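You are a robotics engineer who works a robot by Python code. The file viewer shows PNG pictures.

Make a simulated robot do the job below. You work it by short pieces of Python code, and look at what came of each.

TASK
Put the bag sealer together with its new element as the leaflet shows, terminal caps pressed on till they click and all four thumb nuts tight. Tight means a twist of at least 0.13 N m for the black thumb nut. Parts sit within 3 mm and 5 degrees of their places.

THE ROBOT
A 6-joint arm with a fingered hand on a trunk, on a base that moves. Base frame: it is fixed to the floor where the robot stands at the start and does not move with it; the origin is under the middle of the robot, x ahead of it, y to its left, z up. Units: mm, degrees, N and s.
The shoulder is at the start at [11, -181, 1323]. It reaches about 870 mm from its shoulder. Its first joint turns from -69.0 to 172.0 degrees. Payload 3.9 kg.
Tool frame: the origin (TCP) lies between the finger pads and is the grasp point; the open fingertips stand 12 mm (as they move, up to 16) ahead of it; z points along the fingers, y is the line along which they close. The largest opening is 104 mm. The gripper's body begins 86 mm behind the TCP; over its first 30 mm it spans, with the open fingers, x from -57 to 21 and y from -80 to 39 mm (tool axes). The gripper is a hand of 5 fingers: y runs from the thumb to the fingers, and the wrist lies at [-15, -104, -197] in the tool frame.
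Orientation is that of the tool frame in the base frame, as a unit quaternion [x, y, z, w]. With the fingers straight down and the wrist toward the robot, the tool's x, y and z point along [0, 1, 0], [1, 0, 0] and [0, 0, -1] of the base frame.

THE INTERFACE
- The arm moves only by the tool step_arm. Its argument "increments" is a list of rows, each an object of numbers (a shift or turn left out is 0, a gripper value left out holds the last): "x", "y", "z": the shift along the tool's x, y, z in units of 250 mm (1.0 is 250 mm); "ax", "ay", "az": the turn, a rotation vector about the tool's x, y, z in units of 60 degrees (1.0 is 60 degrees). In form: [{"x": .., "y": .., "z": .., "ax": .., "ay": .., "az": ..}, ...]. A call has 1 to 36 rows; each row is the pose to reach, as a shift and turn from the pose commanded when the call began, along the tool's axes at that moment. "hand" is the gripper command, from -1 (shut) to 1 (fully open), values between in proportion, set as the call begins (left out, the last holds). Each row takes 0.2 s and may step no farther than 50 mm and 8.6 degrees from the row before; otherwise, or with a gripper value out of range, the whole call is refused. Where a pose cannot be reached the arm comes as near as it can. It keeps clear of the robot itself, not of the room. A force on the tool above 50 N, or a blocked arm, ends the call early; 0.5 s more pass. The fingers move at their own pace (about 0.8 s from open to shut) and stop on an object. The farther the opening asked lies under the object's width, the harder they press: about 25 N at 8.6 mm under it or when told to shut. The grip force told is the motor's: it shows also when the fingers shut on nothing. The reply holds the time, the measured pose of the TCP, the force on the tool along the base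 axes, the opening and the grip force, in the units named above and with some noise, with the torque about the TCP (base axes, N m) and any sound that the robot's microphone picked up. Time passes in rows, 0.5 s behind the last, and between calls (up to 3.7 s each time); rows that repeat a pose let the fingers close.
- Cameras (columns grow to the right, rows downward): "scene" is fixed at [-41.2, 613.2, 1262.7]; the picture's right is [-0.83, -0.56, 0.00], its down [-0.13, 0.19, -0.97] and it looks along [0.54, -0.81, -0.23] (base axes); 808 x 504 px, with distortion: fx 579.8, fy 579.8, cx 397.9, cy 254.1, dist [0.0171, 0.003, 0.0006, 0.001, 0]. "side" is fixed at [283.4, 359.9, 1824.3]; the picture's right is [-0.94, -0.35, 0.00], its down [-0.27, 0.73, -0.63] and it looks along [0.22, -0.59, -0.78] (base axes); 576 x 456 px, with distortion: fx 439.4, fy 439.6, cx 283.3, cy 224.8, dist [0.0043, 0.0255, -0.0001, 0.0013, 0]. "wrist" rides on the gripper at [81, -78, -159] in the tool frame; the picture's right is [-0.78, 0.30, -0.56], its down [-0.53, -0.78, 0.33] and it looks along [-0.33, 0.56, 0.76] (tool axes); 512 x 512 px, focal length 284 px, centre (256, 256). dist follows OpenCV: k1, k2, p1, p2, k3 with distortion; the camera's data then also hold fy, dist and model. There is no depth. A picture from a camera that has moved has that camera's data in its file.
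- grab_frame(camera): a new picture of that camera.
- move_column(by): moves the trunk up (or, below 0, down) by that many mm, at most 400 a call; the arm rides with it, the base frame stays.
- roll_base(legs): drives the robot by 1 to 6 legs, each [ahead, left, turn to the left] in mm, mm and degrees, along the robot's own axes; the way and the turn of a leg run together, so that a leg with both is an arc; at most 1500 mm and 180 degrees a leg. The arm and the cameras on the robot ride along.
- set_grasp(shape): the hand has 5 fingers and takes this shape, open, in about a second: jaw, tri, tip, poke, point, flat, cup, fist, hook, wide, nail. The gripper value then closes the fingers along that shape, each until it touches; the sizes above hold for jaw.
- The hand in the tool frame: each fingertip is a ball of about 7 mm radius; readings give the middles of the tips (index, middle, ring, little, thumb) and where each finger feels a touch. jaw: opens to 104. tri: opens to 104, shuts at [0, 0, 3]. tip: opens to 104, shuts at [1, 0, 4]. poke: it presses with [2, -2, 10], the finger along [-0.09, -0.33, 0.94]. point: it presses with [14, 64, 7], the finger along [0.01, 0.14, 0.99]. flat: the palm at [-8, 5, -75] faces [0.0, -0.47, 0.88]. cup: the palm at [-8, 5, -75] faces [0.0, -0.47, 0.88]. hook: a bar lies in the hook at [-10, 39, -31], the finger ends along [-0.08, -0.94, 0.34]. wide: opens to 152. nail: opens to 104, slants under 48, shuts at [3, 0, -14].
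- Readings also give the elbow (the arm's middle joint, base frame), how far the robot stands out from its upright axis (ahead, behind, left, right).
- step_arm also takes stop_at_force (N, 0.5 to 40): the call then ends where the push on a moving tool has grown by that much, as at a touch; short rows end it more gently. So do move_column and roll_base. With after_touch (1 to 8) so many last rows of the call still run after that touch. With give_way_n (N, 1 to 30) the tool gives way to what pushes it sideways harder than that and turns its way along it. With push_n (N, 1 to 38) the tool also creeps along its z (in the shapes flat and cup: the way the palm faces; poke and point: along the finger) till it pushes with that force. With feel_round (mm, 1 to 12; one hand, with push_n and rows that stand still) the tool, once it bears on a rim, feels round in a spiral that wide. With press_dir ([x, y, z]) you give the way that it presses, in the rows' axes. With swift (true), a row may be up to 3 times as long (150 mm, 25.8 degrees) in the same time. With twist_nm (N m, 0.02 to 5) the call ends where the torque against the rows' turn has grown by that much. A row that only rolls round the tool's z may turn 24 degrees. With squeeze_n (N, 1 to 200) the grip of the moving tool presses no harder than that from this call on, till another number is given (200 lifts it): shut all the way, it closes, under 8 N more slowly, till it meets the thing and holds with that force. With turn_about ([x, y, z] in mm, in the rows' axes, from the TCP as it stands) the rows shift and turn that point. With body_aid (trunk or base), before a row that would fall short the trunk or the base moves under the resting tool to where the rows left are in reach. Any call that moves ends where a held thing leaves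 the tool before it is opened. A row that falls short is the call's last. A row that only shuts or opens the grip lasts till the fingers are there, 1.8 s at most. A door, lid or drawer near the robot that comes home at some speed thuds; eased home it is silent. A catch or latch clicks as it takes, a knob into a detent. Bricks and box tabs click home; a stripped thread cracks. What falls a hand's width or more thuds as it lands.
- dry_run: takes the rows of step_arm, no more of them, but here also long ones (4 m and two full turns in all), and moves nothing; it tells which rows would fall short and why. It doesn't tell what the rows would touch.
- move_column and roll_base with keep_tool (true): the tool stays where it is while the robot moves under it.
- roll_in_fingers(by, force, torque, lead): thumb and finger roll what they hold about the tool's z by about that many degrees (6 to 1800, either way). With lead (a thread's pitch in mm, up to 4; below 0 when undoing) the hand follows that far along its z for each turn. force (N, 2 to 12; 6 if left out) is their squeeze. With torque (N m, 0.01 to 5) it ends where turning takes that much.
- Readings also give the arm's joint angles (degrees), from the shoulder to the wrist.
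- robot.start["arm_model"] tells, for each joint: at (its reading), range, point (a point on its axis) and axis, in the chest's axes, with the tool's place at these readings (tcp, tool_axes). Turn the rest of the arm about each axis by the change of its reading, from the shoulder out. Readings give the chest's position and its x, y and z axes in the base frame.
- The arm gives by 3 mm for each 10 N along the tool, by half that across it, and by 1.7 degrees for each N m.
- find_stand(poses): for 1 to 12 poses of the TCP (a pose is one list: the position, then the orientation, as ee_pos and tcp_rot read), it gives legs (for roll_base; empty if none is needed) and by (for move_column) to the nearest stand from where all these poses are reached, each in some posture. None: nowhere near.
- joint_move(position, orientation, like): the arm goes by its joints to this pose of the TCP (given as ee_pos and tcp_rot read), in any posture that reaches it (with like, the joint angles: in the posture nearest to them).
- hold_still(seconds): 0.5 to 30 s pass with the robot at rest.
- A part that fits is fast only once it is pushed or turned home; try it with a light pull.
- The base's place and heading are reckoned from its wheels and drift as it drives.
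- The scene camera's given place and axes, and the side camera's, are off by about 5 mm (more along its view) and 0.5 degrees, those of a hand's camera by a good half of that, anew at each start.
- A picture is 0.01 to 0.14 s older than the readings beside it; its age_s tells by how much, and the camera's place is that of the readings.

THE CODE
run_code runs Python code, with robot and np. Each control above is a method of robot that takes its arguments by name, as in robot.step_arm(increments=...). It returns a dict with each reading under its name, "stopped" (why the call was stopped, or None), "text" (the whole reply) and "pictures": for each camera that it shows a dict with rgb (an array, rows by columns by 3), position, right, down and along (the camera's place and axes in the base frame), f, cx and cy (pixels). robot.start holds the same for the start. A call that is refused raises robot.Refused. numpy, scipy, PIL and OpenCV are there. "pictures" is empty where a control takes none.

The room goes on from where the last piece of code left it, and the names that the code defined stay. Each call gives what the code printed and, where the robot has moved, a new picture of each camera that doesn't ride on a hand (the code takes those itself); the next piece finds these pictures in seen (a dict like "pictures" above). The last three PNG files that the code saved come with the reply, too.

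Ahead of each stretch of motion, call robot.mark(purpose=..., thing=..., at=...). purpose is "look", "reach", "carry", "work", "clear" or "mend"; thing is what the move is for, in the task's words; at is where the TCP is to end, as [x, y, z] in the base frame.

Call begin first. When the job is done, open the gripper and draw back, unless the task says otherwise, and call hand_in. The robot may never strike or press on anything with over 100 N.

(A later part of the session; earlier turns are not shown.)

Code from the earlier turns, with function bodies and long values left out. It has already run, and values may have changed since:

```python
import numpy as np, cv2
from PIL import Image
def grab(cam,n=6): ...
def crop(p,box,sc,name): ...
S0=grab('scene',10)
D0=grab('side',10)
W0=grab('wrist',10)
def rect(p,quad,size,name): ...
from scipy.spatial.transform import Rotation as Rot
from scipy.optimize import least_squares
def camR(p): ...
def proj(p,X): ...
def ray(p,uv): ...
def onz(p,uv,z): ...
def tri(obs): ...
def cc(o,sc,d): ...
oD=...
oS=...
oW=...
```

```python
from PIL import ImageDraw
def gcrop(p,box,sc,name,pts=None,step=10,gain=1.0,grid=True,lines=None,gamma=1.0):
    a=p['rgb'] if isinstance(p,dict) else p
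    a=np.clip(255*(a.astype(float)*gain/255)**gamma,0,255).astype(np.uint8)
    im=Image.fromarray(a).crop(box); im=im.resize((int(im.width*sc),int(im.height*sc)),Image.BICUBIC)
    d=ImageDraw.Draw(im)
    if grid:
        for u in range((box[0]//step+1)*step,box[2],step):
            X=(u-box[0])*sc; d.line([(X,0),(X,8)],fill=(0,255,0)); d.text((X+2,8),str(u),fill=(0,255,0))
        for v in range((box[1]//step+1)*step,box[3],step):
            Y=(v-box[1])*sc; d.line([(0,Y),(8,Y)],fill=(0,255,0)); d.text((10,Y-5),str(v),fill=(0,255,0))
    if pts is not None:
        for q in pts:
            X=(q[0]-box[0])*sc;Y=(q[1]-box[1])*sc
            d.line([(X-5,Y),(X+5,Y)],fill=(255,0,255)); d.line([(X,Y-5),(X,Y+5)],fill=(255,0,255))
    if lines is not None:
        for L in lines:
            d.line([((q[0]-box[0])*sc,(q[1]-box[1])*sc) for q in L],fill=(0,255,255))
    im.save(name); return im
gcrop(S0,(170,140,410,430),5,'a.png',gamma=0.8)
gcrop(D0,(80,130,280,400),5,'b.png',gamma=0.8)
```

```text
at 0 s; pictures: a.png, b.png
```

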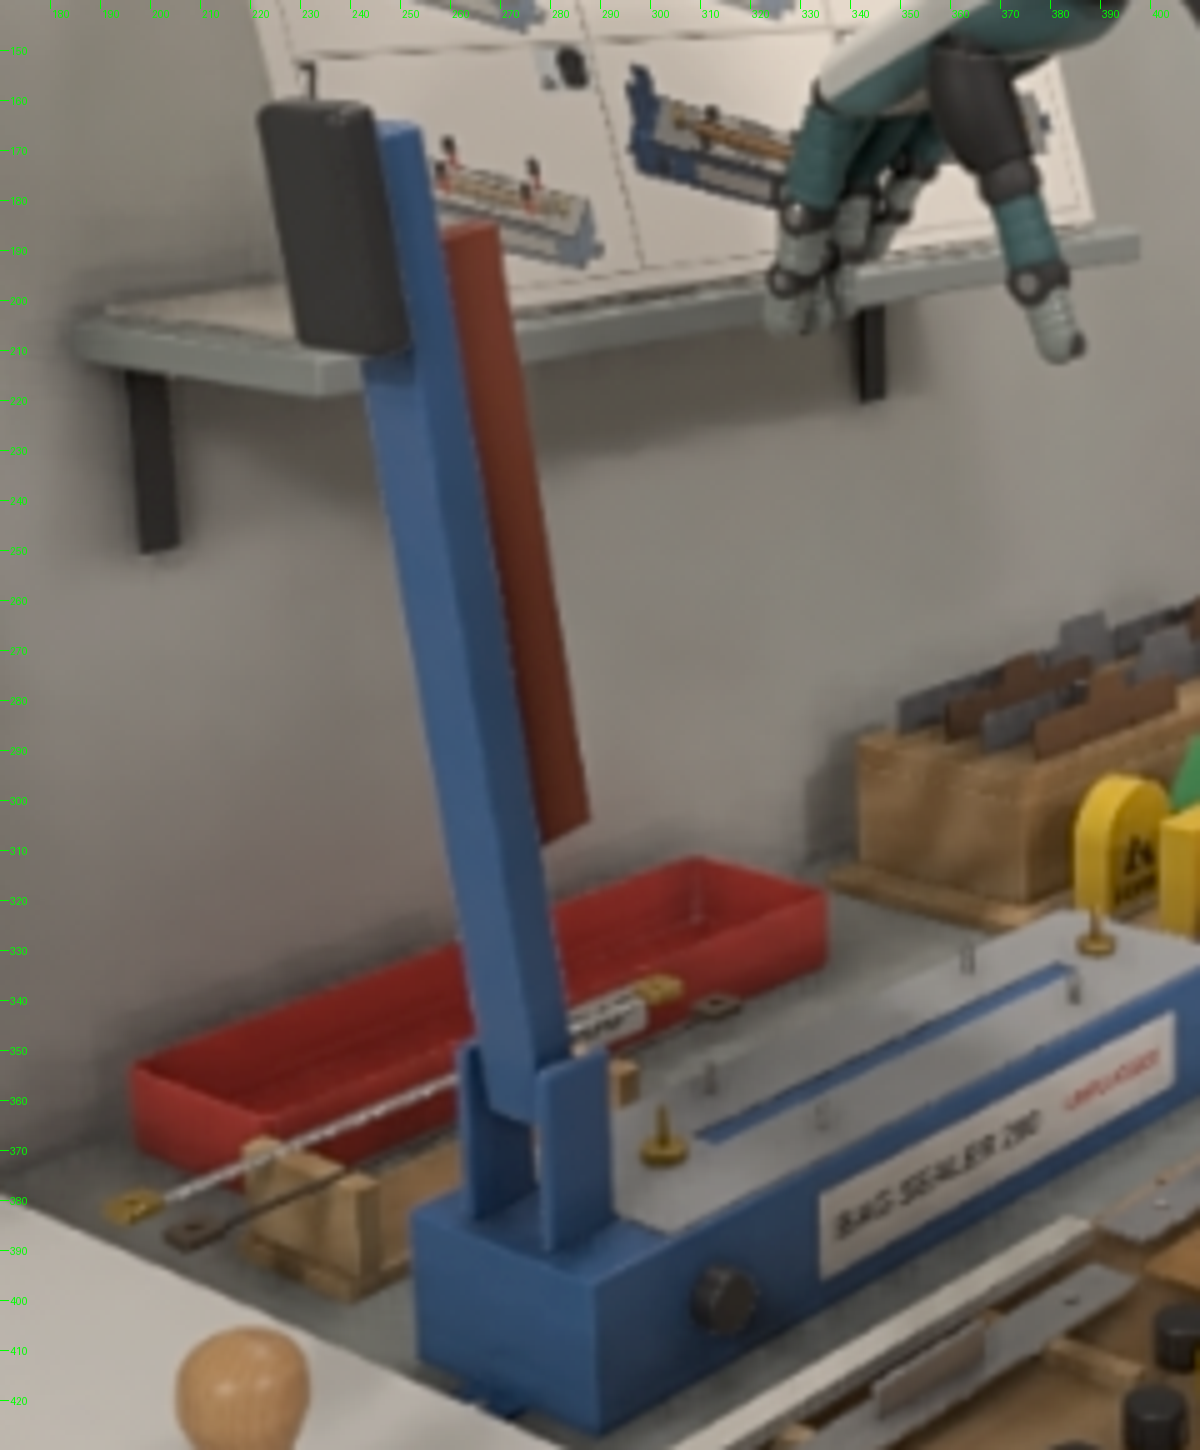

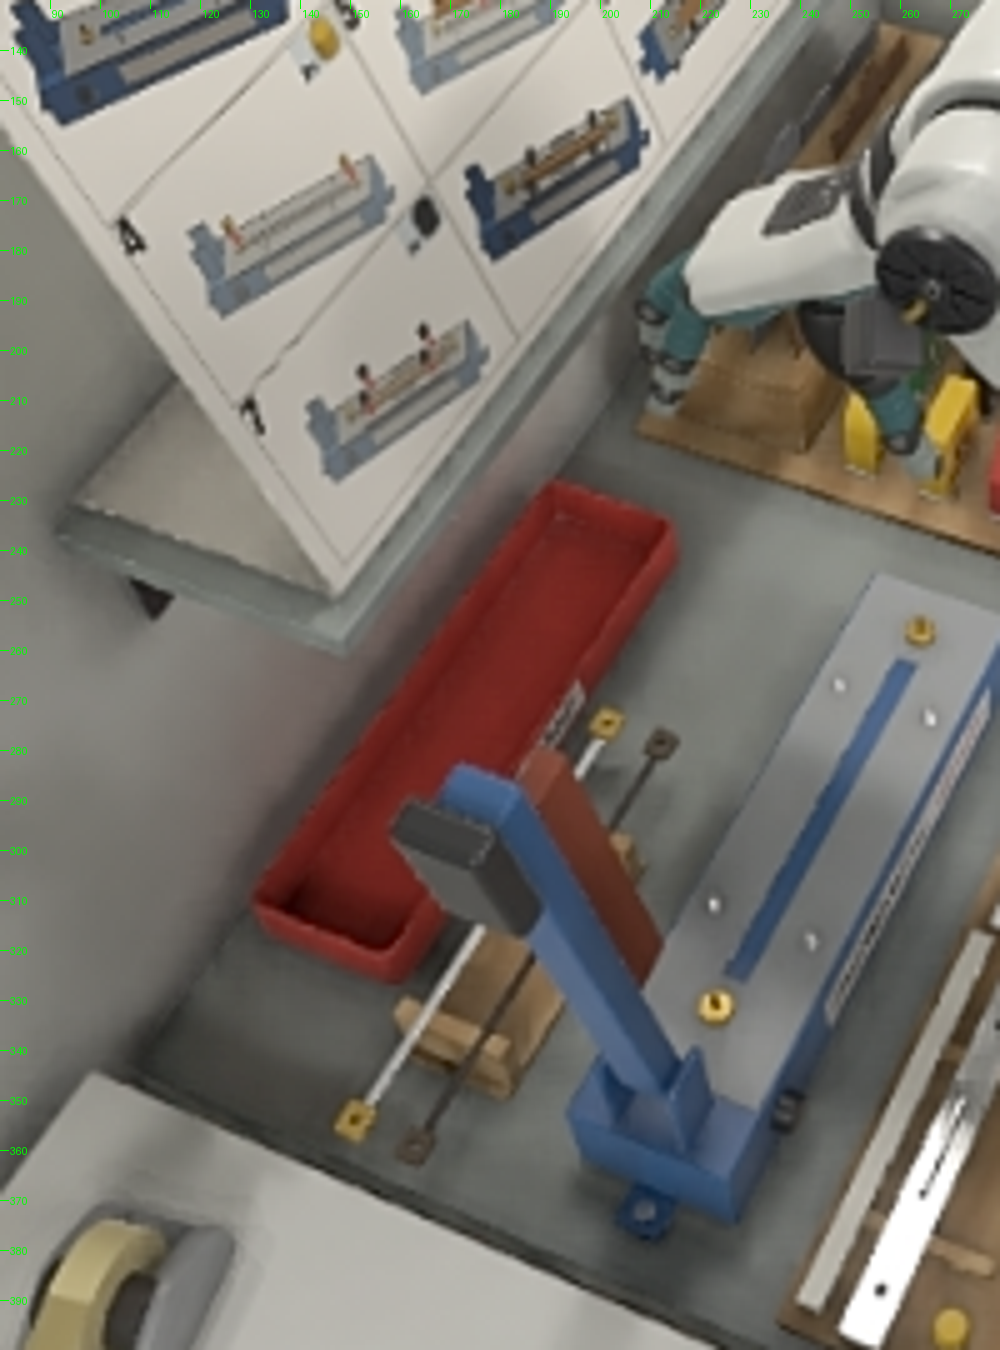

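```python
oS.update(cc((170,140),5,dict(padTop=(497,225),padBot=(591,819),levTop=(420,124),shN=(322,362),cheek=(605,1046),bodyNF=(596,1283),bodyNFb=(602,1437),bodyNB=(412,1213),gripT=(345,115))))
oD.update(cc((80,130),5,dict(padTop=(562,757),padBot=(664,941),levTop=(520,783),shN=(343,633),cheek=(699,1047),bodyNF=(727,1175),bodyNFb=(738,1222),bodyNB=(566,1113),gripT=(478,860))))
for k in ['slFF','plFB','plFF']:
    pass
def adj(p,d):
    q=dict(p); R=camR(p)@Rot.from_rotvec(np.radians(d[3:6])).as_matrix()
    q['position']=p['position']+d[:3]; q['right'],q['down'],q['along']=R.T; return q
keys=[k for k in oD if sum(k in o for o in (oD,oS,oW))>1]
X0=np.array([tri([(p,o[k]) for p,o in ((D0,oD),(S0,oS),(W0,oW)) if k in o])[0] for k in keys])
def res(v):
    cs=[adj(p,v[6*i:6*i+6]) for i,p in enumerate((D0,S0,W0))]; X=v[18:].reshape(-1,3)
    r=[v[0:3]/4,v[3:6]/.4,v[6:9]/4,v[9:12]/.4,v[12:15]/2,v[15:18]/.25]
    for c,o in zip(cs,(oD,oS,oW)):
        idx=[i for i,k in enumerate(keys) if k in o]
        r.append(((proj(c,X[idx])-np.array([o[keys[i]] for i in idx]))/0.35).ravel())
    return np.concatenate(r)
sol=least_squares(res,np.r_[np.zeros(18),X0.ravel()],loss='soft_l1')
v=sol.x; print(v[:18].reshape(3,6), np.sqrt(np.mean(sol.fun[18:]**2))*.35)
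P=dict(zip(keys,v[18:].reshape(-1,3)))
for k in P: print(k,P[k])
Dc,Sc,Wc=[adj(p,v[6*i:6*i+6]) for i,p in enumerate((D0,S0,W0))]
```

```text
[[ 0.16 -3.12 -2.36  0.11  0.24  0.01]
 [-0.98  3.1  -0.66 -0.17  0.08 -0.1 ]
 [ 0.2   0.    0.71  0.12 -0.02 -0.03]] 0.15788737450150095
tA [575.95 -29.78 853.6 ]
tB [ 566.05 -265.49  852.69]
slFB [ 573.05 -248.75  847.93]
slFF [ 561.02 -248.74  847.11]
slNB [581.18 -48.85 849.55]
slNF [569.57 -47.63 849.99]
eF [ 704.   -162.9   836.54]
eN [713.8   73.84 837.64]
oF [ 671.67 -161.38  836.94]
oN [682.19  75.18 837.13]
b1F [ 460.5  -301.84  809.44]
b1N [ 466.97 -161.81  809.74]
b2F [453.66 -87.78 809.26]
b2N [459.43  53.35 810.9 ]
cFB [ 430.52 -285.44  808.61]
cFF [ 379.05 -283.92  807.79]
cNB [ 436.99 -145.57  808.92]
cNF [ 385.29 -143.33  808.66]
n1 [409.88 -87.11 817.22]
n2 [389.41 -39.51 817.34]
n3 [390.56   0.32 817.47]
n4 [392.32  32.02 817.34]
k1 [388.36 -76.48 815.7 ]
k2 [422.11  59.74 817.42]
stFB [ 484.15 -129.8   813.54]
stFF [ 473.4  -128.89  813.81]
stNB [491.    71.88 817.1 ]
stNF [480.76  71.99 816.99]
sFB [ 590.77 -214.06  861.95]
sFF [ 538.64 -210.67  862.95]
sNB [596.34 -75.69 862.34]
sNF [545.59 -73.81 861.37]
plFB [ 605.93 -299.02  844.57]
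plFF [ 525.63 -295.32  846.32]
padTop [ 573.66   26.55 1162.09]
padBot [572.88  -0.17 975.73]
levTop [ 569.08   56.67 1193.21]
shN [ 709.55  -23.35 1102.63]
cheek [558.56  12.46 908.34]
bodyNF [538.48  40.68 846.47]
bodyNFb [536.68  43.05 796.81]
bodyNB [620.09  39.48 846.62]
gripT [ 564.62   88.   1197.89]
at 0 s; pictures: none, as the robot has not moved
```

```python
import inspect,time
print([m for m in dir(robot) if not m.startswith('_')])
try: print(inspect.signature(robot.step_arm), robot.step_arm.__doc__)
except Exception as e: print(e)
R0=Rot.from_matrix(np.array([[0,1,0],[1,0,0],[0,0,-1]]).T.astype(float))
def Rz(yaw): return Rot.from_euler('z',yaw,degrees=True)*R0
def row(p0,r0,p,r):
    d=r0.inv().apply(np.array(p,float)-p0)/250; a=np.degrees((r0.inv()*r).as_rotvec())/60
    return dict(x=float(d[0]),y=float(d[1]),z=float(d[2]),ax=float(a[0]),ay=float(a[1]),az=float(a[2]))
p0=np.array(robot.start['ee_pos']); r0=Rot.from_quat(robot.start['tcp_rot'])
kp=dict(strip=(482,-29,815),slot=(571,-148,852),elem=(709,-45,838),k1=(388,-76,812),k2=(422,60,812),tA=(576,-30,862),tB=(566,-265,862),cov=(408,-214,815),b1=(464,-232,818),b2=(456,-17,818),n2=(389,-40,812),n4=(392,32,812))
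for k,p in kp.items():
    r=robot.dry_run(increments=[row(p0,r0,np.array(p)+[0,0,100],Rz(-2.4)),row(p0,r0,p,Rz(-2.4))])
    print(k,r['text'])
print(robot.find_stand(poses=[list(map(float,p))+list(map(float,Rz(-2.4).as_quat())) for p in kp.values()]))
```

```text
['Refused', 'start']
(**given) None
strip would fall short: row 1, 2 (row 1: the arm would meet the robot's body; short by 212.0 mm and 2.0 degrees; no clear posture reaches the last pose from here; it does with the base 0.0 mm ahead and 200.0 to the left; it does with the tool turned by [22.0, 20.0, 0.0] degrees about the base axes; with body_aid the robot looks for a place from which the rows are in reach)
fingertips at the last pose, as now bent (base frame): [[540.0, -24.0, 812.0], [540.0, -41.0, 811.0], [539.0, -58.0, 815.0], [536.0, -73.0, 834.0], [422.0, -25.0, 813.0]]
slot would fall short: row 1, 2 (row 1: the arm would meet the robot's body; short by 32.0 mm and 0.0 degrees; no clear posture reaches the last pose from here; it does with the base 71.0 mm ahead and 71.0 to the left; it does with the tool turned by [1.0, 15.0, 0.0] degrees about the base axes; with body_aid the robot looks for a place from which the rows are in reach)
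fingertips at the last pose, as now bent (base frame): [[628.0, -143.0, 850.0], [629.0, -160.0, 849.0], [628.0, -177.0, 853.0], [625.0, -192.0, 872.0], [511.0, -144.0, 850.0]]
elem would fall short: row 2 (row 2: joint 3 at its end (1 is at the shoulder); short by 78.0 mm and 0.0 degrees; the last pose is in reach with the trunk moved by -150.0 mm; with body_aid the robot looks for a place from which the rows are in reach)
fingertips at the last pose, as now bent (base frame): [[767.0, -40.0, 836.0], [767.0, -57.0, 835.0], [766.0, -74.0, 839.0], [763.0, -89.0, 858.0], [649.0, -42.0, 836.0]]
k1 would fall short: row 1, 2 (row 1: the arm would meet the robot's body; short by 236.0 mm and 2.0 degrees; no clear posture reaches the last pose from here; it does with the base 0.0 mm ahead and 200.0 to the left; it does with the tool turned by [22.0, 20.0, 0.0] degrees about the base axes; with body_aid the robot looks for a place from which the rows are in reach)
fingertips at the last pose, as now bent (base frame): [[446.0, -71.0, 809.0], [446.0, -89.0, 808.0], [445.0, -105.0, 812.0], [443.0, -120.0, 831.0], [328.0, -73.0, 810.0]]
k2 would fall short: row 1, 2 (row 1: the arm would meet the robot's body; short by 304.0 mm and 2.0 degrees; no clear posture reaches the last pose from here; it does with the base 0.0 mm ahead and 300.0 to the left; with body_aid the robot looks for a place from which the rows are in reach)
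fingertips at the last pose, as now bent (base frame): [[480.0, 65.0, 809.0], [480.0, 47.0, 808.0], [479.0, 31.0, 812.0], [477.0, 16.0, 831.0], [363.0, 63.0, 809.0]]
tA would fall short: row 1, 2 (row 1: the arm would meet the robot's body; short by 154.0 mm and 1.0 degrees; no clear posture reaches the last pose from here; it does with the base -71.0 mm ahead and 71.0 to the left; it does with the tool turned by [22.0, 20.0, 0.0] degrees about the base axes; with body_aid the robot looks for a place from which the rows are in reach)
fingertips at the last pose, as now bent (base frame): [[633.0, -25.0, 859.0], [634.0, -42.0, 858.0], [633.0, -59.0, 862.0], [630.0, -74.0, 881.0], [516.0, -26.0, 860.0]]
tB every row is in reach
fingertips at the last pose, as now bent (base frame): [[623.0, -260.0, 860.0], [624.0, -277.0, 859.0], [623.0, -294.0, 863.0], [620.0, -309.0, 882.0], [506.0, -261.0, 861.0]]
cov would fall short: row 1, 2 (row 1: the arm would meet the robot's body; short by 64.0 mm and 0.0 degrees; the last pose is in reach with the trunk moved by -200.0 mm; with body_aid the robot looks for a place from which the rows are in reach)
fingertips at the last pose, as now bent (base frame): [[466.0, -209.0, 812.0], [466.0, -226.0, 811.0], [465.0, -243.0, 815.0], [462.0, -258.0, 834.0], [348.0, -210.0, 813.0]]
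b1 every row is in reach
fingertips at the last pose, as now bent (base frame): [[522.0, -227.0, 816.0], [522.0, -244.0, 815.0], [521.0, -261.0, 819.0], [518.0, -276.0, 838.0], [404.0, -228.0, 816.0]]
b2 would fall short: row 1, 2 (row 1: the arm would meet the robot's body; short by 230.0 mm and 2.0 degrees; no clear posture reaches the last pose from here; it does with the base -141.0 mm ahead and 141.0 to the left; it does with the tool turned by [22.0, 20.0, 0.0] degrees about the base axes; with body_aid the robot looks for a place from which the rows are in reach)
fingertips at the last pose, as now bent (base frame): [[514.0, -12.0, 815.0], [514.0, -29.0, 814.0], [513.0, -46.0, 818.0], [510.0, -61.0, 837.0], [396.0, -13.0, 816.0]]
n2 would fall short: row 1, 2 (row 1: the arm would meet the robot's body; short by 255.0 mm and 2.0 degrees; no clear posture reaches the last pose from here; it does with the base 0.0 mm ahead and 200.0 to the left; it does with the tool turned by [22.0, 20.0, 0.0] degrees about the base axes; with body_aid the robot looks for a place from which the rows are in reach)
fingertips at the last pose, as now bent (base frame): [[447.0, -35.0, 809.0], [447.0, -53.0, 808.0], [446.0, -69.0, 812.0], [444.0, -84.0, 831.0], [329.0, -37.0, 809.0]]
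n4 would fall short: row 1, 2 (row 1: the arm would meet the robot's body; short by 299.0 mm and 2.0 degrees; no clear posture reaches the last pose from here; it does with the base 0.0 mm ahead and 200.0 to the left and the trunk moved by -150.0; with body_aid the robot looks for a place from which the rows are in reach)
fingertips at the last pose, as now bent (base frame): [[450.0, 37.0, 809.0], [450.0, 19.0, 808.0], [449.0, 3.0, 812.0], [447.0, -12.0, 831.0], [332.0, 35.0, 809.0]]
{'stopped': None, 'text': 'legs: None\nby: None', 'legs': None, 'by': None, 'pictures': {}}
at 0 s; pictures: scene, side
```

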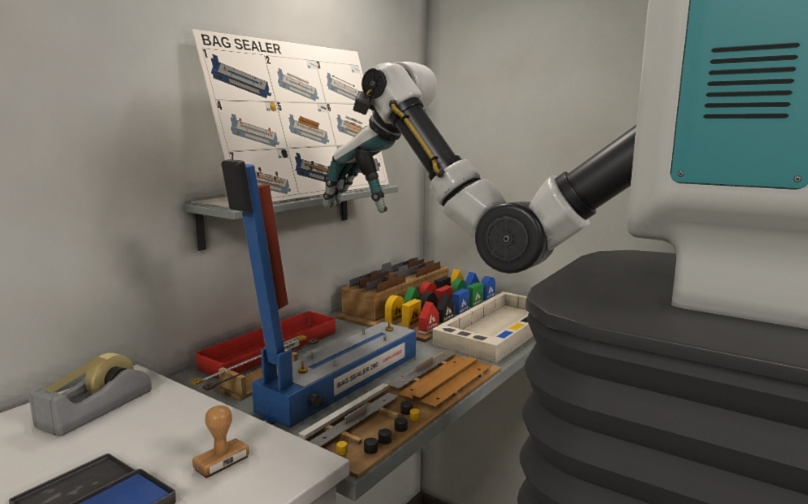

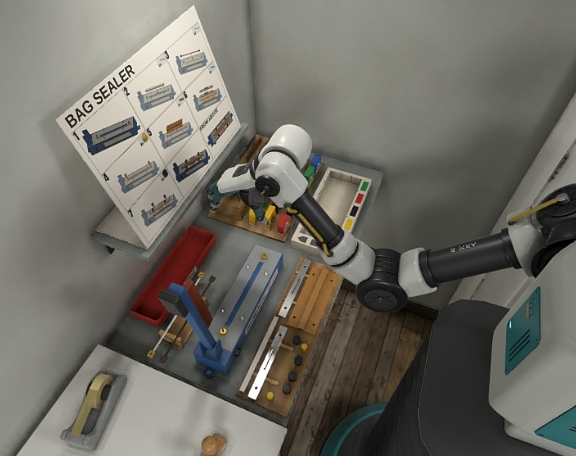

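```python
AM=robot.start['arm_model']
def fk_chest(q):
    R=np.eye(3);t=np.zeros(3);pts=[];axs=[]
    for i in range(7):
        p=np.array(AM['point'][i]);a=np.array(AM['axis'][i])
        pts.append(R@p+t);axs.append(R@a)
        if i==2: continue
        Ri=Rot.from_rotvec(a/np.linalg.norm(a)*np.radians(q[i]-AM['at'][i])).as_matrix()
        t=t+R@(p-Ri@p);R=R@Ri
    return R@np.array(AM['tcp'])+t, R@np.array(AM['tool_axes']).T, np.array(pts), np.array(axs)
print(fk_chest(AM['at']))
CH0=np.array([-27.2-0.7,-1.7-1.7,1322.2])
def stand_T(st):
    x,y,h,dz=st; R=Rot.from_euler('z',h,degrees=True).as_matrix()
    return R, R@CH0+np.array([x,y,dz])
def ik(p,r,st,q0=None):
    Rb,tb=stand_T(st); pc=Rb.T@(np.array(p,float)-tb); Rc=Rb.T@r.as_matrix()
    q0=np.array(AM['at'] if q0 is None else q0,float); idx=[0,1,3,4,5,6]
    def f(v):
        q=q0.copy();q[idx]=v; a,b,_,_=fk_chest(q)
        return np.r_[a-pc,200*Rot.from_matrix(Rc.T@b).as_rotvec()]
    s=least_squares(f,q0[idx],method='lm'); q=q0.copy();q[idx]=s.x
    pts=fk_chest(q)[2]
    return q,np.linalg.norm(s.fun),pts@Rb.T+tb,pts
for st in [(0,0,0,0),(0,200,0,-100),(0,250,0,-150),(0,150,20,-100),(0,100,35,-100)]:
    print(st)
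    for k,p in kp.items():
        q,e,pw,pc=ik(p,Rz(-2.4),st)
        print('  %6s'%k,q.round(0),round(e,1),'elbow',pw[3].round(0),'chest',pc[3].round(0),'wrist',pw[5].round(0))
def fs(ks,yaw=-2.4):
    r=robot.find_stand(poses=[list(map(float,kp[k]))+list(map(float,Rz(yaw).as_quat())) for k in ks]); print(ks,r['legs'],r['by'])
fs(['strip','slot']);fs(['strip','slot','elem']);fs(['strip','slot','elem','k1','k2','tA','tB']);fs(['k1','k2','tA','tB','n4','cov'])
```

```text
0, 0, 0)
   strip [  6. -30.   0.  81. -35. -52.   9.] 0.0 elbow [  72.  -18. 1042.] chest [ 100.  -14. -281.] wrist [ 377.  -40. 1012.]
    slot [ 22. -11.   0.  75. -14. -61.   6.] 0.0 elbow [ 160. -118. 1034.] chest [ 188. -114. -288.] wrist [ 466. -159. 1049.]
    elem [ 57. -15.   0.   4. -36. -26.  40.] 29.6 elbow [ 296.  -96. 1177.] chest [ 324.  -92. -145.] wrist [ 568.  -65. 1039.]
      k1 [-11. -32.   0. 102. -28. -52.  -5.] 0.0 elbow [ -13.   -8. 1042.] chest [  15.   -5. -281.] wrist [ 283.  -87. 1009.]
      k2 [ -5. -44.   0.  79. -55. -41.  15.] 0.0 elbow [  21.   49. 1085.] chest [  49.   52. -237.] wrist [ 317.   49. 1009.]
      tA [ 25. -25.   0.  66. -31. -57.  15.] 0.0 elbow [ 163.  -44. 1063.] chest [ 191.  -41. -259.] wrist [ 471.  -41. 1059.]
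      tB [ 21.   4.   0.  80.   3. -64.   2.] 0.0 elbow [ 159. -208. 1028.] chest [ 187. -204. -295.] wrist [ 461. -276. 1059.]
     cov [ -7.  -4.   0. 106.  -5. -62.   1.] 0.0 elbow [   1. -159.  992.] chest [  28. -156. -330.] wrist [ 303. -225. 1012.]
      b1 [  3.  -0.   0.  97.  -2. -62.   3.] 0.0 elbow [  55. -181.  994.] chest [  83. -178. -328.] wrist [ 359. -243. 1015.]
      b2 [  1. -34.   0.  85. -38. -50.   7.] 0.0 elbow [  47.    2. 1050.] chest [  75.    6. -272.] wrist [ 351.  -28. 1015.]
      n2 [-11. -38.   0.  98. -35. -48.  -3.] 0.0 elbow [ -11.   19. 1060.] chest [  17.   22. -262.] wrist [ 284.  -51. 1009.]
      n4 [-11. -46.   0.  88. -50. -41.   6.] 0.0 elbow [  -6.   55. 1092.] chest [  22.   59. -231.] wrist [ 287.   21. 1009.]
(0, 200, 0, -100)
   strip [  9.  -1.   0. 107.  -2. -80.   2.] 0.0 elbow [ 94.  23. 902.] chest [ 122. -174. -320.] wrist [ 377.  -40. 1012.]
    slot [ 27.  18.   0.  87.  16. -76.   1.] 0.0 elbow [178. -83. 955.] chest [ 206. -279. -267.] wrist [ 466. -159. 1049.]
    elem [ 56.   1.   0.  33.  -0. -53.   2.] 0.0 elbow [ 302.   11. 1065.] chest [ 330. -185. -157.] wrist [ 604.  -56. 1035.]
      k1 [ -9.  13.   0. 124.   8. -79.  10.] 0.0 elbow [ -8. -60. 901.] chest [  20. -256. -321.] wrist [ 283.  -87. 1009.]
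      k2 [ -0. -24.   0. 115. -21. -76.  -8.] 0.0 elbow [ 40. 152. 921.] chest [  68.  -45. -301.] wrist [ 317.   49. 1009.]
      tA [ 27.  -1.   0.  90.  -2. -81.   2.] 0.0 elbow [189.  21. 944.] chest [ 217. -176. -278.] wrist [ 471.  -41. 1059.]
      tB [ 30.  32.   0.  75.  33. -71.  -6.] 0.0 elbow [ 177. -159.  996.] chest [ 204. -355. -226.] wrist [ 461. -276. 1059.]
     cov [-14.  50.   0. 113.  34. -57.  24.] 0.0 elbow [ -11. -236. 1009.] chest [  17. -432. -213.] wrist [ 303. -225. 1012.]
      b1 [  2.  41.   0. 101.  35. -64.  10.] 0.0 elbow [  50. -199.  975.] chest [  78. -396. -247.] wrist [ 359. -243. 1015.]
      b2 [  6.  -4.   0. 113.  -5. -81.   1.] 0.0 elbow [ 72.  40. 898.] chest [ 100. -156. -324.] wrist [ 351.  -28. 1015.]
      n2 [ -7.   2.   0. 124.   0. -81.   3.] 0.0 elbow [  2.   6. 892.] chest [  30. -191. -331.] wrist [ 284.  -51. 1009.]
      n4 [ -5. -19.   0. 122. -16. -79.  -8.] 0.0 elbow [ 14. 127. 910.] chest [  42.  -70. -312.] wrist [ 287.   21. 1009.]
(0, 250, 0, -150)
   strip [ 12.  11.   0. 112.   8. -87.   6.] 0.0 elbow [108.   5. 862.] chest [ 136. -241. -310.] wrist [ 377.  -40. 1012.]
    slot [ 30.  26.   0.  87.  25. -81.   1.] 0.0 elbow [187. -77. 932.] chest [ 215. -323. -240.] wrist [ 466. -159. 1049.]
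    elem [ 58.   6.   0.  39.   5. -61.  -3.] 0.0 elbow [ 306.   33. 1026.] chest [ 334. -214. -146.] wrist [ 604.  -56. 1035.]
      k1 [-11.  37.   0. 129.  23. -77.  25.] 0.0 elbow [ -10. -131.  908.] chest [  18. -378. -264.] wrist [ 283.  -87. 1009.]
      k2 [  5. -13.   0. 123. -12. -90.  -5.] 0.0 elbow [ 66. 142. 855.] chest [  94. -104. -318.] wrist [ 317.   49. 1009.]
      tA [ 31.   8.   0.  94.   6. -88.   3.] 0.0 elbow [206.  22. 909.] chest [ 234. -224. -263.] wrist [ 471.  -41. 1059.]
      tB [ 37.  38.   0.  71.  38. -74. -10.] 0.0 elbow [ 190. -136.  982.] chest [ 218. -383. -190.] wrist [ 461. -276. 1059.]
     cov [-30.  82.   0. 112.  44. -35.  44.] 3.4 elbow [  14. -260. 1120.] chest [  42. -507.  -52.] wrist [ 307. -223. 1012.]
      b1 [-54. 112.   0.  90.  -2.  -2. 115.] 1.3 elbow [ 126. -240. 1222.] chest [ 154. -487.   50.] wrist [ 359. -242. 1016.]
      b2 [  8.   9.   0. 118.   7. -90.   6.] 0.0 elbow [ 88.  15. 855.] chest [ 116. -231. -317.] wrist [ 351.  -28. 1015.]
      n2 [ -6.  22.   0. 130.  14. -86.  16.] 0.0 elbow [  7. -55. 865.] chest [  35. -302. -307.] wrist [ 284.  -51. 1009.]
      n4 [ -1.  -6.   0. 130.  -6. -92.  -2.] 0.0 elbow [ 37.  99. 844.] chest [  64. -147. -328.] wrist [ 287.   21. 1009.]
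(0, 150, 20, -100)
   strip [ -8.  19.   0. 121.   1. -79.  31.] 0.0 elbow [  96. -125.  910.] chest [  24. -288. -312.] wrist [ 377.  -40. 1012.]
    slot [-53. 108.   0. 104.  14. -27. 112.] 0.0 elbow [ 273. -280. 1263.] chest [ 138. -494.   41.] wrist [ 466. -158. 1049.]
    elem [ 34.  20.   0.  68.   7. -68.  16.] 0.0 elbow [297. -54. 982.] chest [ 237. -290. -240.] wrist [ 604.  -56. 1035.]
      k1 [-36.  39.   0. 135.   1. -68.  54.] 0.0 elbow [  23. -257.  998.] chest [ -89. -387. -224.] wrist [ 283.  -86. 1009.]
      k2 [ -9. -12.   0. 124. -22. -79.  14.] 0.0 elbow [ 29.  42. 900.] chest [  18. -108. -323.] wrist [ 317.   49. 1009.]
      tA [ 11.  22.   0. 108.   7. -85.  26.] 0.0 elbow [ 196. -103.  927.] chest [ 126. -301. -295.] wrist [ 471.  -41. 1059.]
      tB [-30.  84.   0.  96.  48. -34.  52.] 14.1 elbow [ 193. -324. 1179.] chest [  47. -508.  -43.] wrist [ 478. -270. 1056.]
     cov [-55.  74.   0. 118.  -6. -51.  95.] 57.3 elbow [ 126. -337. 1146.] chest [ -20. -497.  -76.] wrist [ 315. -160.  974.]
      b1 [-46.  79.   0. 109.  12. -40.  84.] 45.4 elbow [ 158. -332. 1157.] chest [  11. -504.  -65.] wrist [ 386. -202.  989.]
      b2 [-11.  14.   0. 125.  -3. -81.  29.] 0.0 elbow [  72. -106.  903.] chest [   8. -262. -319.] wrist [ 351.  -28. 1015.]
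      n2 [-26.  19.   0. 135.  -4. -76.  36.] 0.0 elbow [   4. -158.  930.] chest [ -74. -288. -292.] wrist [ 284.  -51. 1009.]
      n4 [-16.  -9.   0. 131. -19. -79.  15.] 0.0 elbow [ -2.   8. 901.] chest [ -22. -129. -322.] wrist [ 287.   21. 1009.]
(0, 100, 35, -100)
   strip [-25.  35.   0. 128.   1. -78.  60.] 0.0 elbow [ 153. -250.  967.] chest [ -47. -372. -256.] wrist [ 377.  -39. 1012.]
    slot [-36.  78.   0. 113.  22. -59.  86.] 41.1 elbow [ 284. -318. 1149.] chest [  21. -502.  -73.] wrist [ 486. -110. 1032.]
    elem [ 16.  37.   0.  84.  15. -71.  35.] 0.0 elbow [ 311. -146.  977.] chest [ 141. -377. -245.] wrist [ 604.  -56. 1035.]
      k1 [-62.  63.   0. 138. -13. -67. 102.] 1.2 elbow [ 183. -353. 1126.] chest [ -82. -473.  -97.] wrist [ 282.  -85. 1009.]
      k2 [-15.  -6.   0. 129. -26. -82.  31.] 0.0 elbow [ 47. -49. 898.] chest [ -19. -146. -324.] wrist [ 317.   49. 1009.]
      tA [-49. 105.   0. 120.  19. -50. 119.] 0.0 elbow [ 365. -258. 1257.] chest [ 122. -499.   35.] wrist [ 471.  -40. 1059.]
      tB [-34.  84.   0.  93.  49. -49.  62.] 96.0 elbow [ 305. -311. 1177.] chest [  42. -508.  -45.] wrist [ 566. -209. 1032.]
     cov [-78.  72.   0. 123. -31. -68. 129.] 74.1 elbow [ 219. -354. 1174.] chest [ -53. -495.  -48.] wrist [ 263. -151.  947.]
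      b1 [-68.  75.   0. 115. -21. -62. 123.] 85.6 elbow [ 239. -345. 1164.] chest [ -32. -498.  -58.] wrist [ 333. -157.  938.]
      b2 [-25.  27.   0. 132.  -5. -81.  55.] 0.0 elbow [ 122. -224.  945.] chest [ -58. -332. -277.] wrist [ 351.  -27. 1015.]
      n2 [-40.  25.   0. 139. -12. -75.  59.] 0.0 elbow [  56. -257.  975.] chest [-131. -321. -247.] wrist [ 284.  -50. 1009.]
      n4 [-23.  -5.   0. 134. -24. -80.  32.] 0.0 elbow [ 14. -81. 908.] chest [ -64. -153. -314.] wrist [ 287.   21. 1009.]
['strip', 'slot'] [[0.0, 150.0, 0.0], [0.0, 0.0, 15.0]] 0.0
['strip', 'slot', 'elem'] [[0.0, 150.0, 0.0], [0.0, 0.0, 15.0]] -200.0
['strip', 'slot', 'elem', 'k1', 'k2', 'tA', 'tB'] [[0.0, 225.0, 0.0]] -200.0
['k1', 'k2', 'tA', 'tB', 'n4', 'cov'] [[0.0, 225.0, 0.0], [0.0, 0.0, 15.0]] 0.0
at 0 s; pictures: scene, side
```

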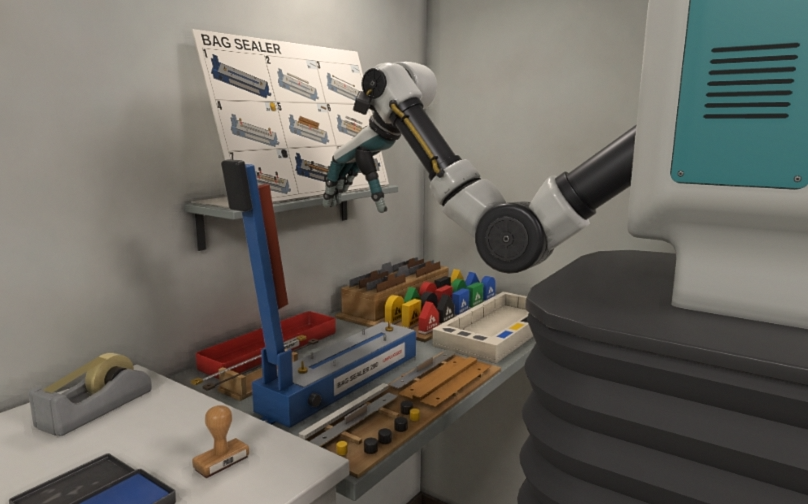

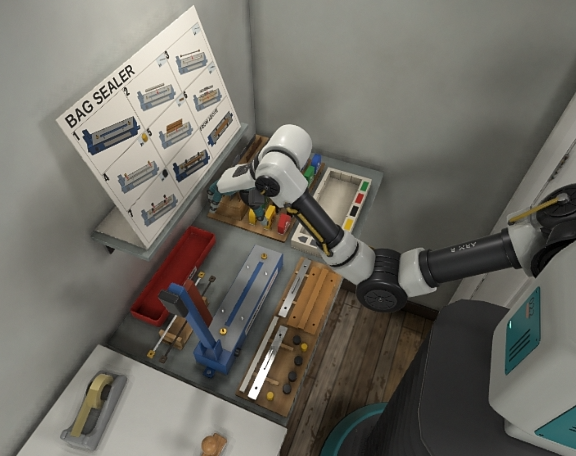

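```python
def ok_path(wps):
    r=robot.dry_run(increments=[row(p0,r0,p,q) for p,q in wps]); return r
t=time.time()
for z in (900,980,1060):
  for x in (390,480,580,700):
    r=ok_path([((x,-300,z),Rz(-2.4)),((x,50,z),Rz(-2.4))])
    tx=r['text']
    import re
    m=re.search(r'row (\d+): (.*?); short by ([\d.]+)',tx)
    if m:
        ymax=50-float(m.group(3)); q,e,pw,pc=ik((x,ymax,z),Rz(-2.4),(0,0,0,0))
        print(x,z,m.group(1),m.group(2)[:40],ymax,q.round(0),pc[3].round(0),pc[5].round(0))
    else: print(x,z,tx[:60])
print(time.time()-t, r.keys())
```

```text
390 900 2 the arm would meet the robot's body -237.0 [ -7.   1.   0. 123.  -1. -79.   3.] [  27. -185. -331.] [ 313. -244. -225.]
480 900 2 the arm would meet the robot's body -187.0 [  8. -10.   0. 105. -10. -76.  -0.] [ 116. -125. -317.] [ 403. -194. -225.]
580 900 2 the arm would meet the robot's body -152.0 [ 25. -11.   0.  80. -14. -69.   5.] [ 202. -114. -280.] [ 503. -159. -225.]
700 900 2 the arm is stretched -38.0 [ 63. -17.   0.   5. -29. -36.  34.] [ 334.  -83. -114.] [ 619.  -46. -225.]
390 980 2 the arm would meet the robot's body -234.0 [  0.   0.   0. 132.  -1. -96.   2.] [  71. -180. -329.] [ 313. -241. -145.]
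480 980 2 the arm would meet the robot's body -195.0 [ 15.  -9.   0. 113. -10. -91.  -2.] [ 150. -126. -307.] [ 403. -202. -145.]
580 980 2 the arm would meet the robot's body -153.0 [ 29. -13.   0.  89. -14. -81.   2.] [ 223. -107. -265.] [ 503. -160. -145.]
700 980 2 the arm would meet the robot's body -27.0 [ 57. -20.   0.  33. -24. -57.  22.] [ 316.  -67. -142.] [ 623.  -34. -145.]
390 1060 2 the arm would meet the robot's body -213.0 [  14.   -9.    0.  137.  -10. -113.   -6.] [ 146. -128. -309.] [ 313. -220.  -65.]
480 1060 2 the arm would meet the robot's body -196.0 [  24.  -10.    0.  118.  -12. -105.   -3.] [ 199. -122. -283.] [ 403. -203.  -65.]
580 1060 2 the arm would meet the robot's body -149.0 [ 37. -14.   0.  93. -16. -93.   1.] [ 254.  -98. -238.] [ 503. -156.  -65.]
700 1060 2 the arm would meet the robot's body -32.0 [ 60. -20.   0.  44. -21. -70.  18.] [ 322.  -64. -127.] [623. -39. -65.]
5.129256248474121 dict_keys(['stopped', 'text', 'would fall short', 'fingertips at the last pose, as now bent (base frame)', 'pictures'])
at 0 s; pictures: scene, side
```

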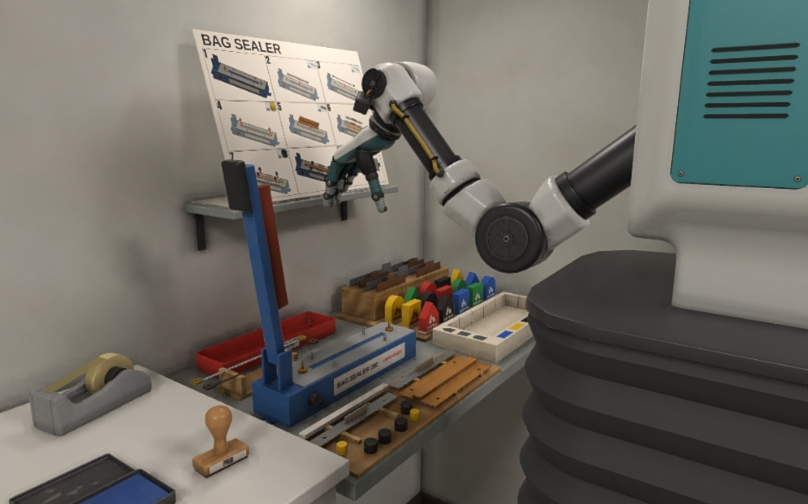

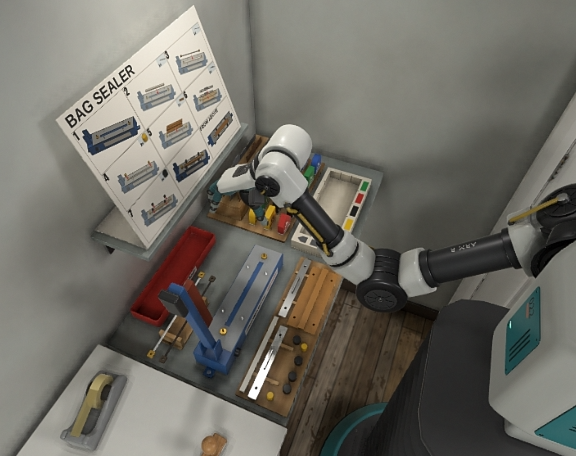

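```python
gcrop(S0,(310,50,550,280),5,'a.png',gamma=0.8)
gcrop(D0,(190,110,420,320),5,'b.png',gamma=0.8)
def T3(**k):
    return tri([({'D':Dc,'S':Sc,'W':Wc}[c],np.array(uv)) for c,uv in k.items()])
print('white corner',T3(S=(349,459.5),D=(287.5,427)))
print('tray NF',T3(S=(222,363),D=(159,322),W=(95.5,197)))
print('tray FF',T3(S=(335.5,318),D=(215.5,235),W=(241,295)))
print('tray FB',T3(S=(309,311),D=(191,226),W=(257,264)))
print('rack N front',T3(S=(241.5,376),D=(180.5,339),W=(43,221)))
print('rack F front',T3(S=(295,353),D=(204.5,297.5),W=(124,269)))
print('disc',T3(S=(372.5,83),D=(266.5,188)))
print('wrist', np.array(robot.start['ee_pos'])+r0.apply([-15,-104,-197]))
```

```text
white corner (array([362.34, 115.65, 844.87]), [[1.3, -0.3], [-0.7, 0.3]])
tray NF (array([744.69,  -6.9 , 830.01]), [[1.7, 0.8], [-0.7, -0.6], [-1.1, -1.1]])
tray FF (array([ 730.34, -297.34,  831.97]), [[-0.3, -0.2], [-0.3, 0.5], [0.6, 0.8]])
tray FB (array([ 812.6 , -305.61,  828.78]), [[0.4, 0.1], [0.0, 0.2], [0.2, -0.5]])
rack N front (array([668.7 ,  17.22, 835.92]), [[0.9, 0.2], [-0.1, 0.1], [0.0, -0.9]])
rack F front (array([ 664.96, -103.45,  835.63]), [[-0.3, -0.3], [0.2, 0.5], [0.7, -0.0]])
disc (array([ 481.74, -101.52, 1305.7 ]), [[0.3, -0.1], [-0.3, 0.1]])
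wrist [ 478.86 -200.66 1310.75]
at 0 s; pictures: a.png, b.png
```

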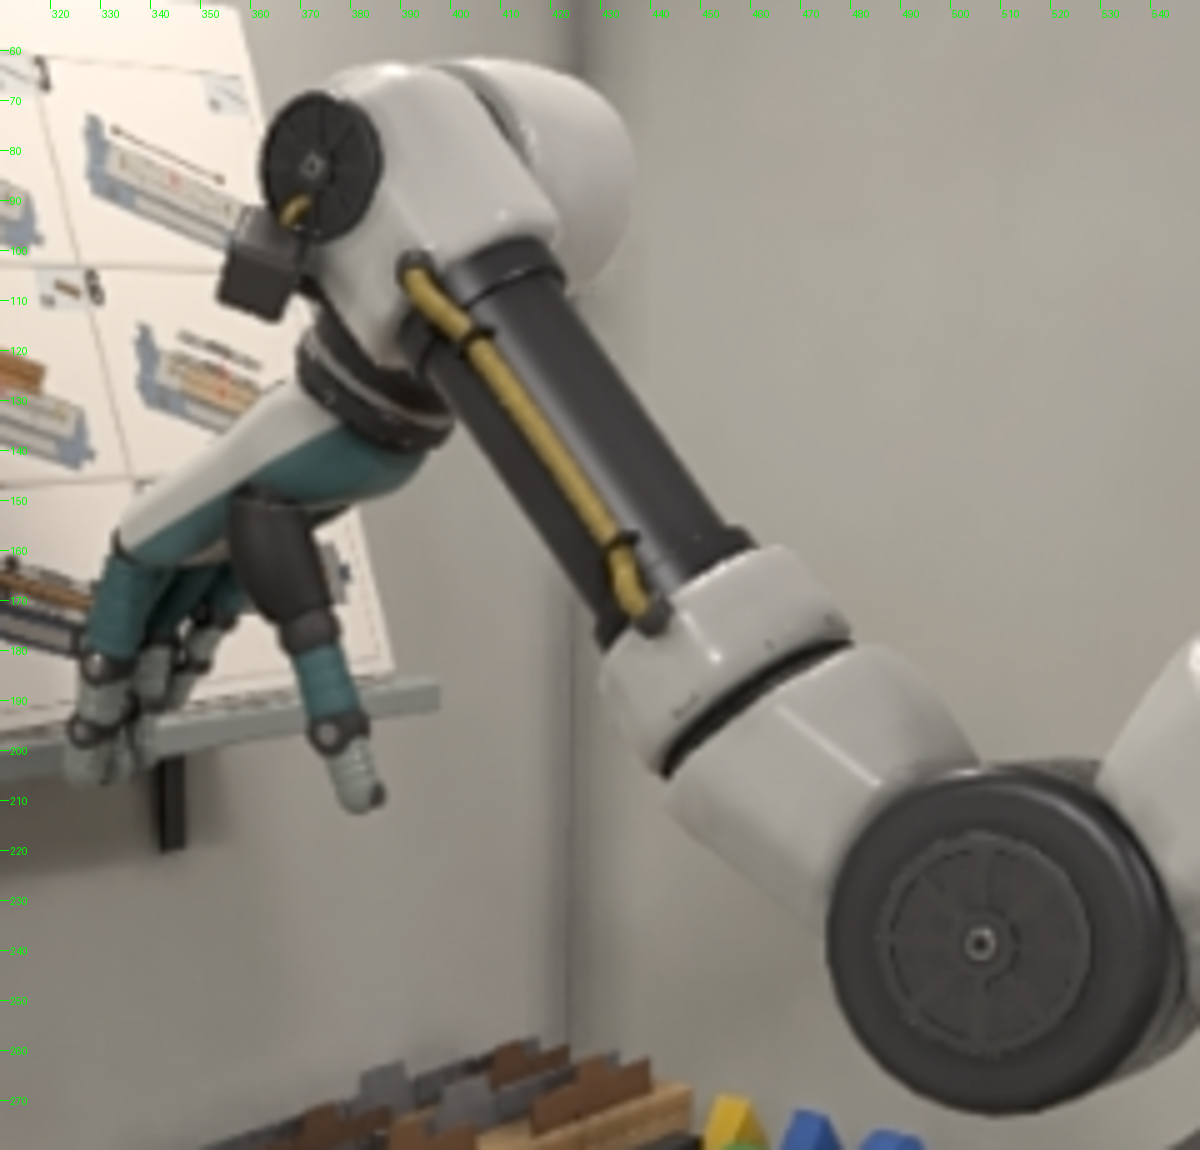

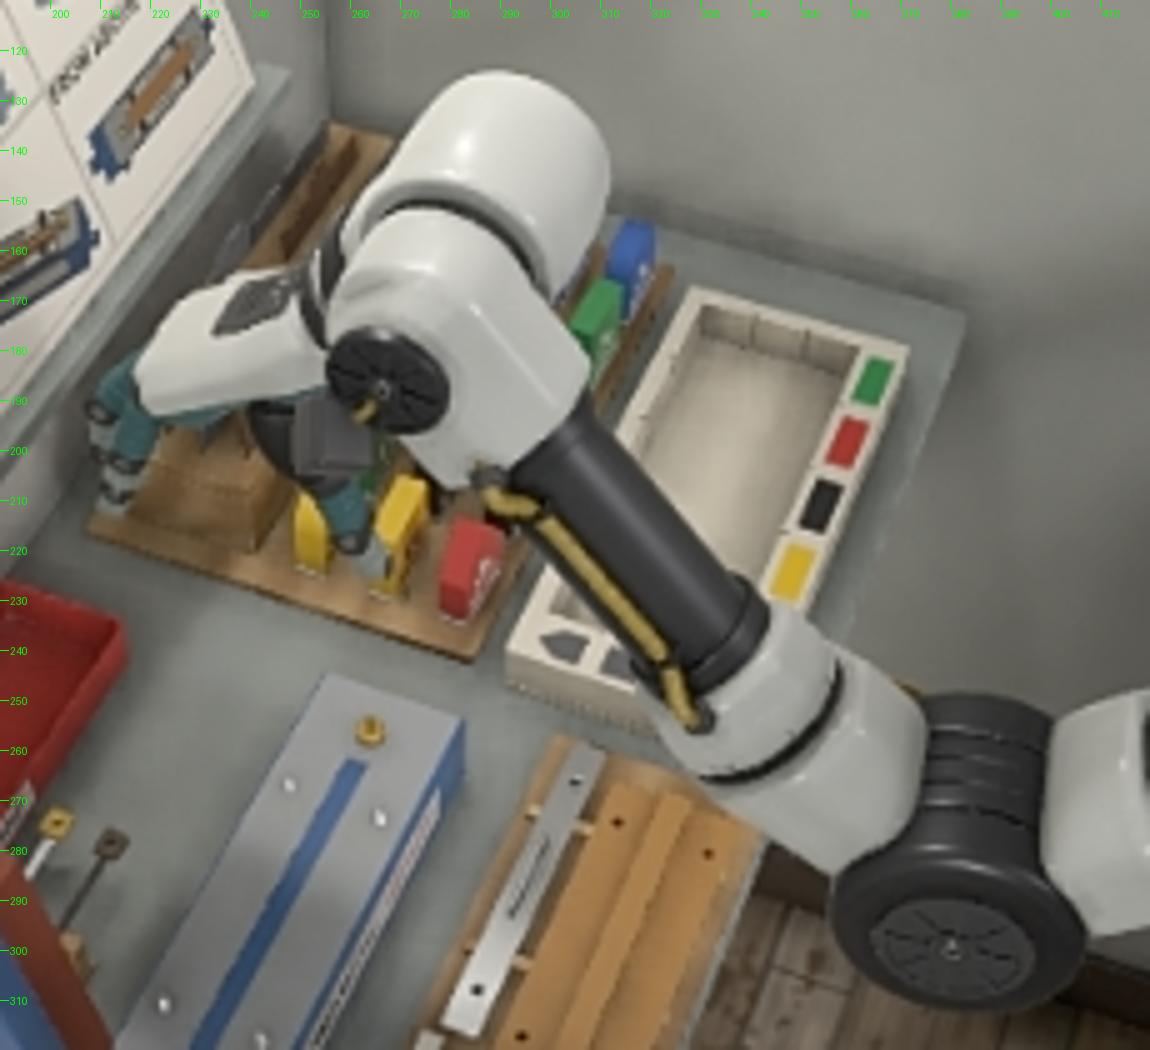

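```python
LOG=[]; VIEWS={}
ST={'r':robot.start}
def note(r,show=True):
    ST['r']=r; LOG.append({k:v for k,v in r.items() if k!='pictures'})
    if show:
        print('t',r.get('time_s'),'pos',r.get('ee_pos'),'F',r.get('wrist_force'),'T',r.get('torque'),'w',r.get('width'),'g',r.get('gripper_force'),'stop',r.get('stopped'))
        known=('time_s','ee_pos','tcp_rot','wrist_force','torque','width','gripper_force','shape','fingertips','joint angles','elbow','trunk travel','robot x','stands out','chest')
        for l in r['text'].split('\n'):
            if not l.startswith(known): print('   ',l)
    return r
def cur(): r=ST['r']; return np.array(r['ee_pos'],float),Rot.from_quat(r['tcp_rot'])
def wview(name,n=4):
    ps=[robot.grab_frame(camera='wrist')['pictures']['wrist'] for i in range(n)]
    p=dict(ps[-1]); p['rgb']=np.mean([q['rgb'].astype(float) for q in ps],0).round().astype(np.uint8)
    for k in ('position','right','down','along'): p[k]=np.mean([q[k] for q in ps],0)
    p['sd']=np.std([q['position'] for q in ps],0); p['read']={k:v for k,v in ST['r'].items() if k not in('pictures','text','arm_model')}
    VIEWS[name]=p; return p
W0['read']={k:v for k,v in robot.start.items() if k not in('pictures','text','arm_model')}; VIEWS['w0']=W0
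robot.mark(purpose='reach',thing='insulating strip',at=[582,-185,1013])
r=note(robot.roll_base(legs=[[0,210,0]],keep_tool=True)); print(r['text'])
p=wview('w1'); print(p['sd'],p['position'])
```

```text
t 4.8 pos [582.7, -189.8, 1110.6] F [-0.4, 0.4, -0.4] T [0.01, 0.01, -0.02] w 103.7 g 0.0 stop None
time_s: 4.8
ee_pos: [582.7, -189.8, 1110.6]
tcp_rot: [0.708, 0.707, 0.0, -0.002]
wrist_force: [-0.4, 0.4, -0.4]
torque: [0.01, 0.01, -0.02]
width: 103.7
gripper_force: 0.0
shape: jaw
fingertips: [[6.0, 58.4, 3.4], [-11.7, 58.9, 3.9], [-28.3, 58.9, 0.3], [-42.3, 56.8, -18.1], [-0.4, -58.6, 2.7]]
joint angles: [43.3, 26.6, 0.0, 89.2, 26.5, -95.5, -0.4]
elbow: [236.3, -122.6, 1124.1]
trunk travel left (down, up): [-425.0, 32.0]
robot x, y, heading: [0.3, 205.2, -0.1]
stands out: [658.0, 284.0, 284.0, 458.0]
chest position: [-26.5, 200.8, 1321.9]
chest axes: [[1.0, -0.0012, -0.0049], [0.0012, 1.0, 0.0033], [0.0049, -0.0033, 1.0]]
[0. 0. 0.] [ 504.7 -110.3 1271.5]
at 5 s; pictures: scene, side
```

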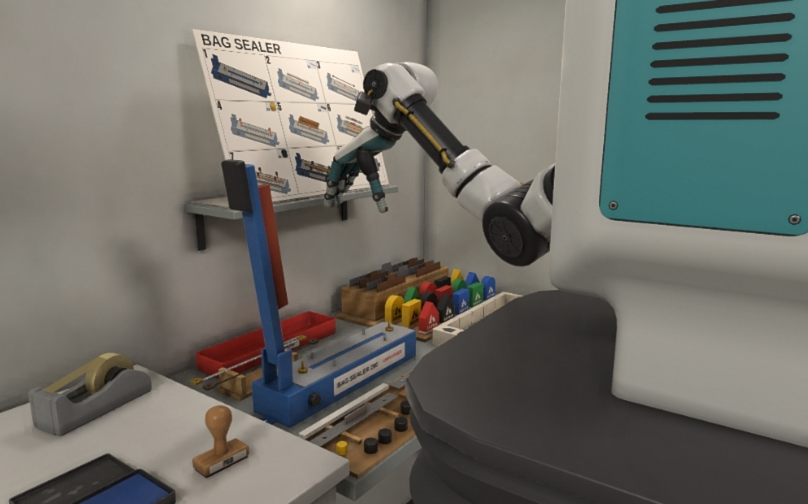

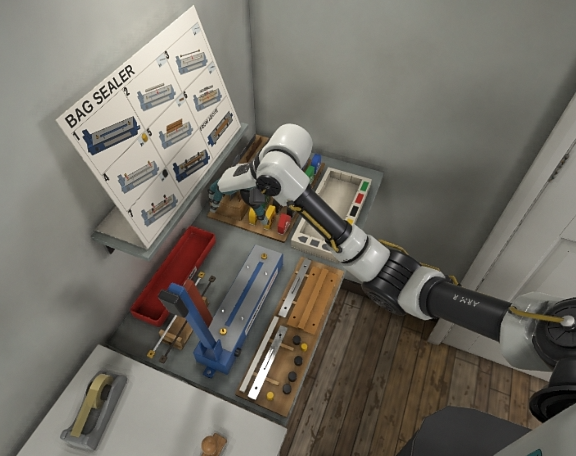

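```python
r=note(robot.move_column(by=-100)); print(r['text'])
p=wview('w2'); print(p['position'])
r=note(robot.set_grasp(shape='tri')); print(r['text'])
p=wview('w3'); print(p['position'])
gcrop(p,(0,0,512,512),2.5,'w.png',step=50)
```

```text
t 6.7 pos [581.5, -189.7, 1014.0] F [0.7, -0.4, 1.2] T [0.01, 0.0, 0.0] w 103.7 g 0.0 stop None
time_s: 6.7
ee_pos: [581.5, -189.7, 1014.0]
tcp_rot: [0.708, 0.707, 0.0, -0.003]
wrist_force: [0.7, -0.4, 1.2]
torque: [0.01, 0.0, 0.0]
width: 103.7
gripper_force: 0.0
shape: jaw
fingertips: [[6.0, 58.4, 3.4], [-11.7, 58.9, 3.9], [-28.3, 58.9, 0.3], [-42.3, 56.8, -18.1], [-0.4, -58.6, 2.7]]
joint angles: [44.3, 28.1, 0.0, 92.8, 28.2, -97.1, 1.3]
elbow: [239.3, -131.3, 1019.8]
trunk travel left (down, up): [-325.0, 132.0]
robot x, y, heading: [0.3, 205.1, -0.1]
stands out: [658.0, 284.0, 284.0, 457.0]
chest position: [-14.3, 201.7, 1220.7]
chest axes: [[0.9988, -0.0011, -0.0486], [0.0012, 1.0, 0.003], [0.0486, -0.0031, 0.9988]]
[ 505.3 -110.3 1173.5]
t 7.6 pos [582.7, -189.1, 1013.6] F [-0.2, -0.4, 0.5] T [-0.02, -0.01, 0.01] w 101.9 g 0.0 stop None
time_s: 7.6
ee_pos: [582.7, -189.1, 1013.6]
tcp_rot: [0.708, 0.706, -0.001, -0.002]
wrist_force: [-0.2, -0.4, 0.5]
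torque: [-0.02, -0.01, 0.01]
width: 101.9
gripper_force: 0.0
shape: tri
fingertips: [[9.4, 58.0, 2.2], [-8.3, 58.3, 3.9], [-24.6, -7.1, -50.0], [-37.3, -8.8, -56.5], [-0.4, -58.6, 2.7]]
joint angles: [44.2, 28.1, 0.0, 92.6, 28.2, -97.0, 1.3]
elbow: [239.3, -131.3, 1019.8]
trunk travel left (down, up): [-325.0, 132.0]
robot x, y, heading: [0.3, 205.1, -0.1]
stands out: [658.0, 284.0, 284.0, 457.0]
chest position: [-14.2, 201.6, 1220.8]
chest axes: [[0.9988, -0.0011, -0.0487], [0.0012, 1.0, 0.0032], [0.0487, -0.0033, 0.9988]]
[ 505.6 -109.2 1171.3]
at 8 s; pictures: scene, side, w.png
```

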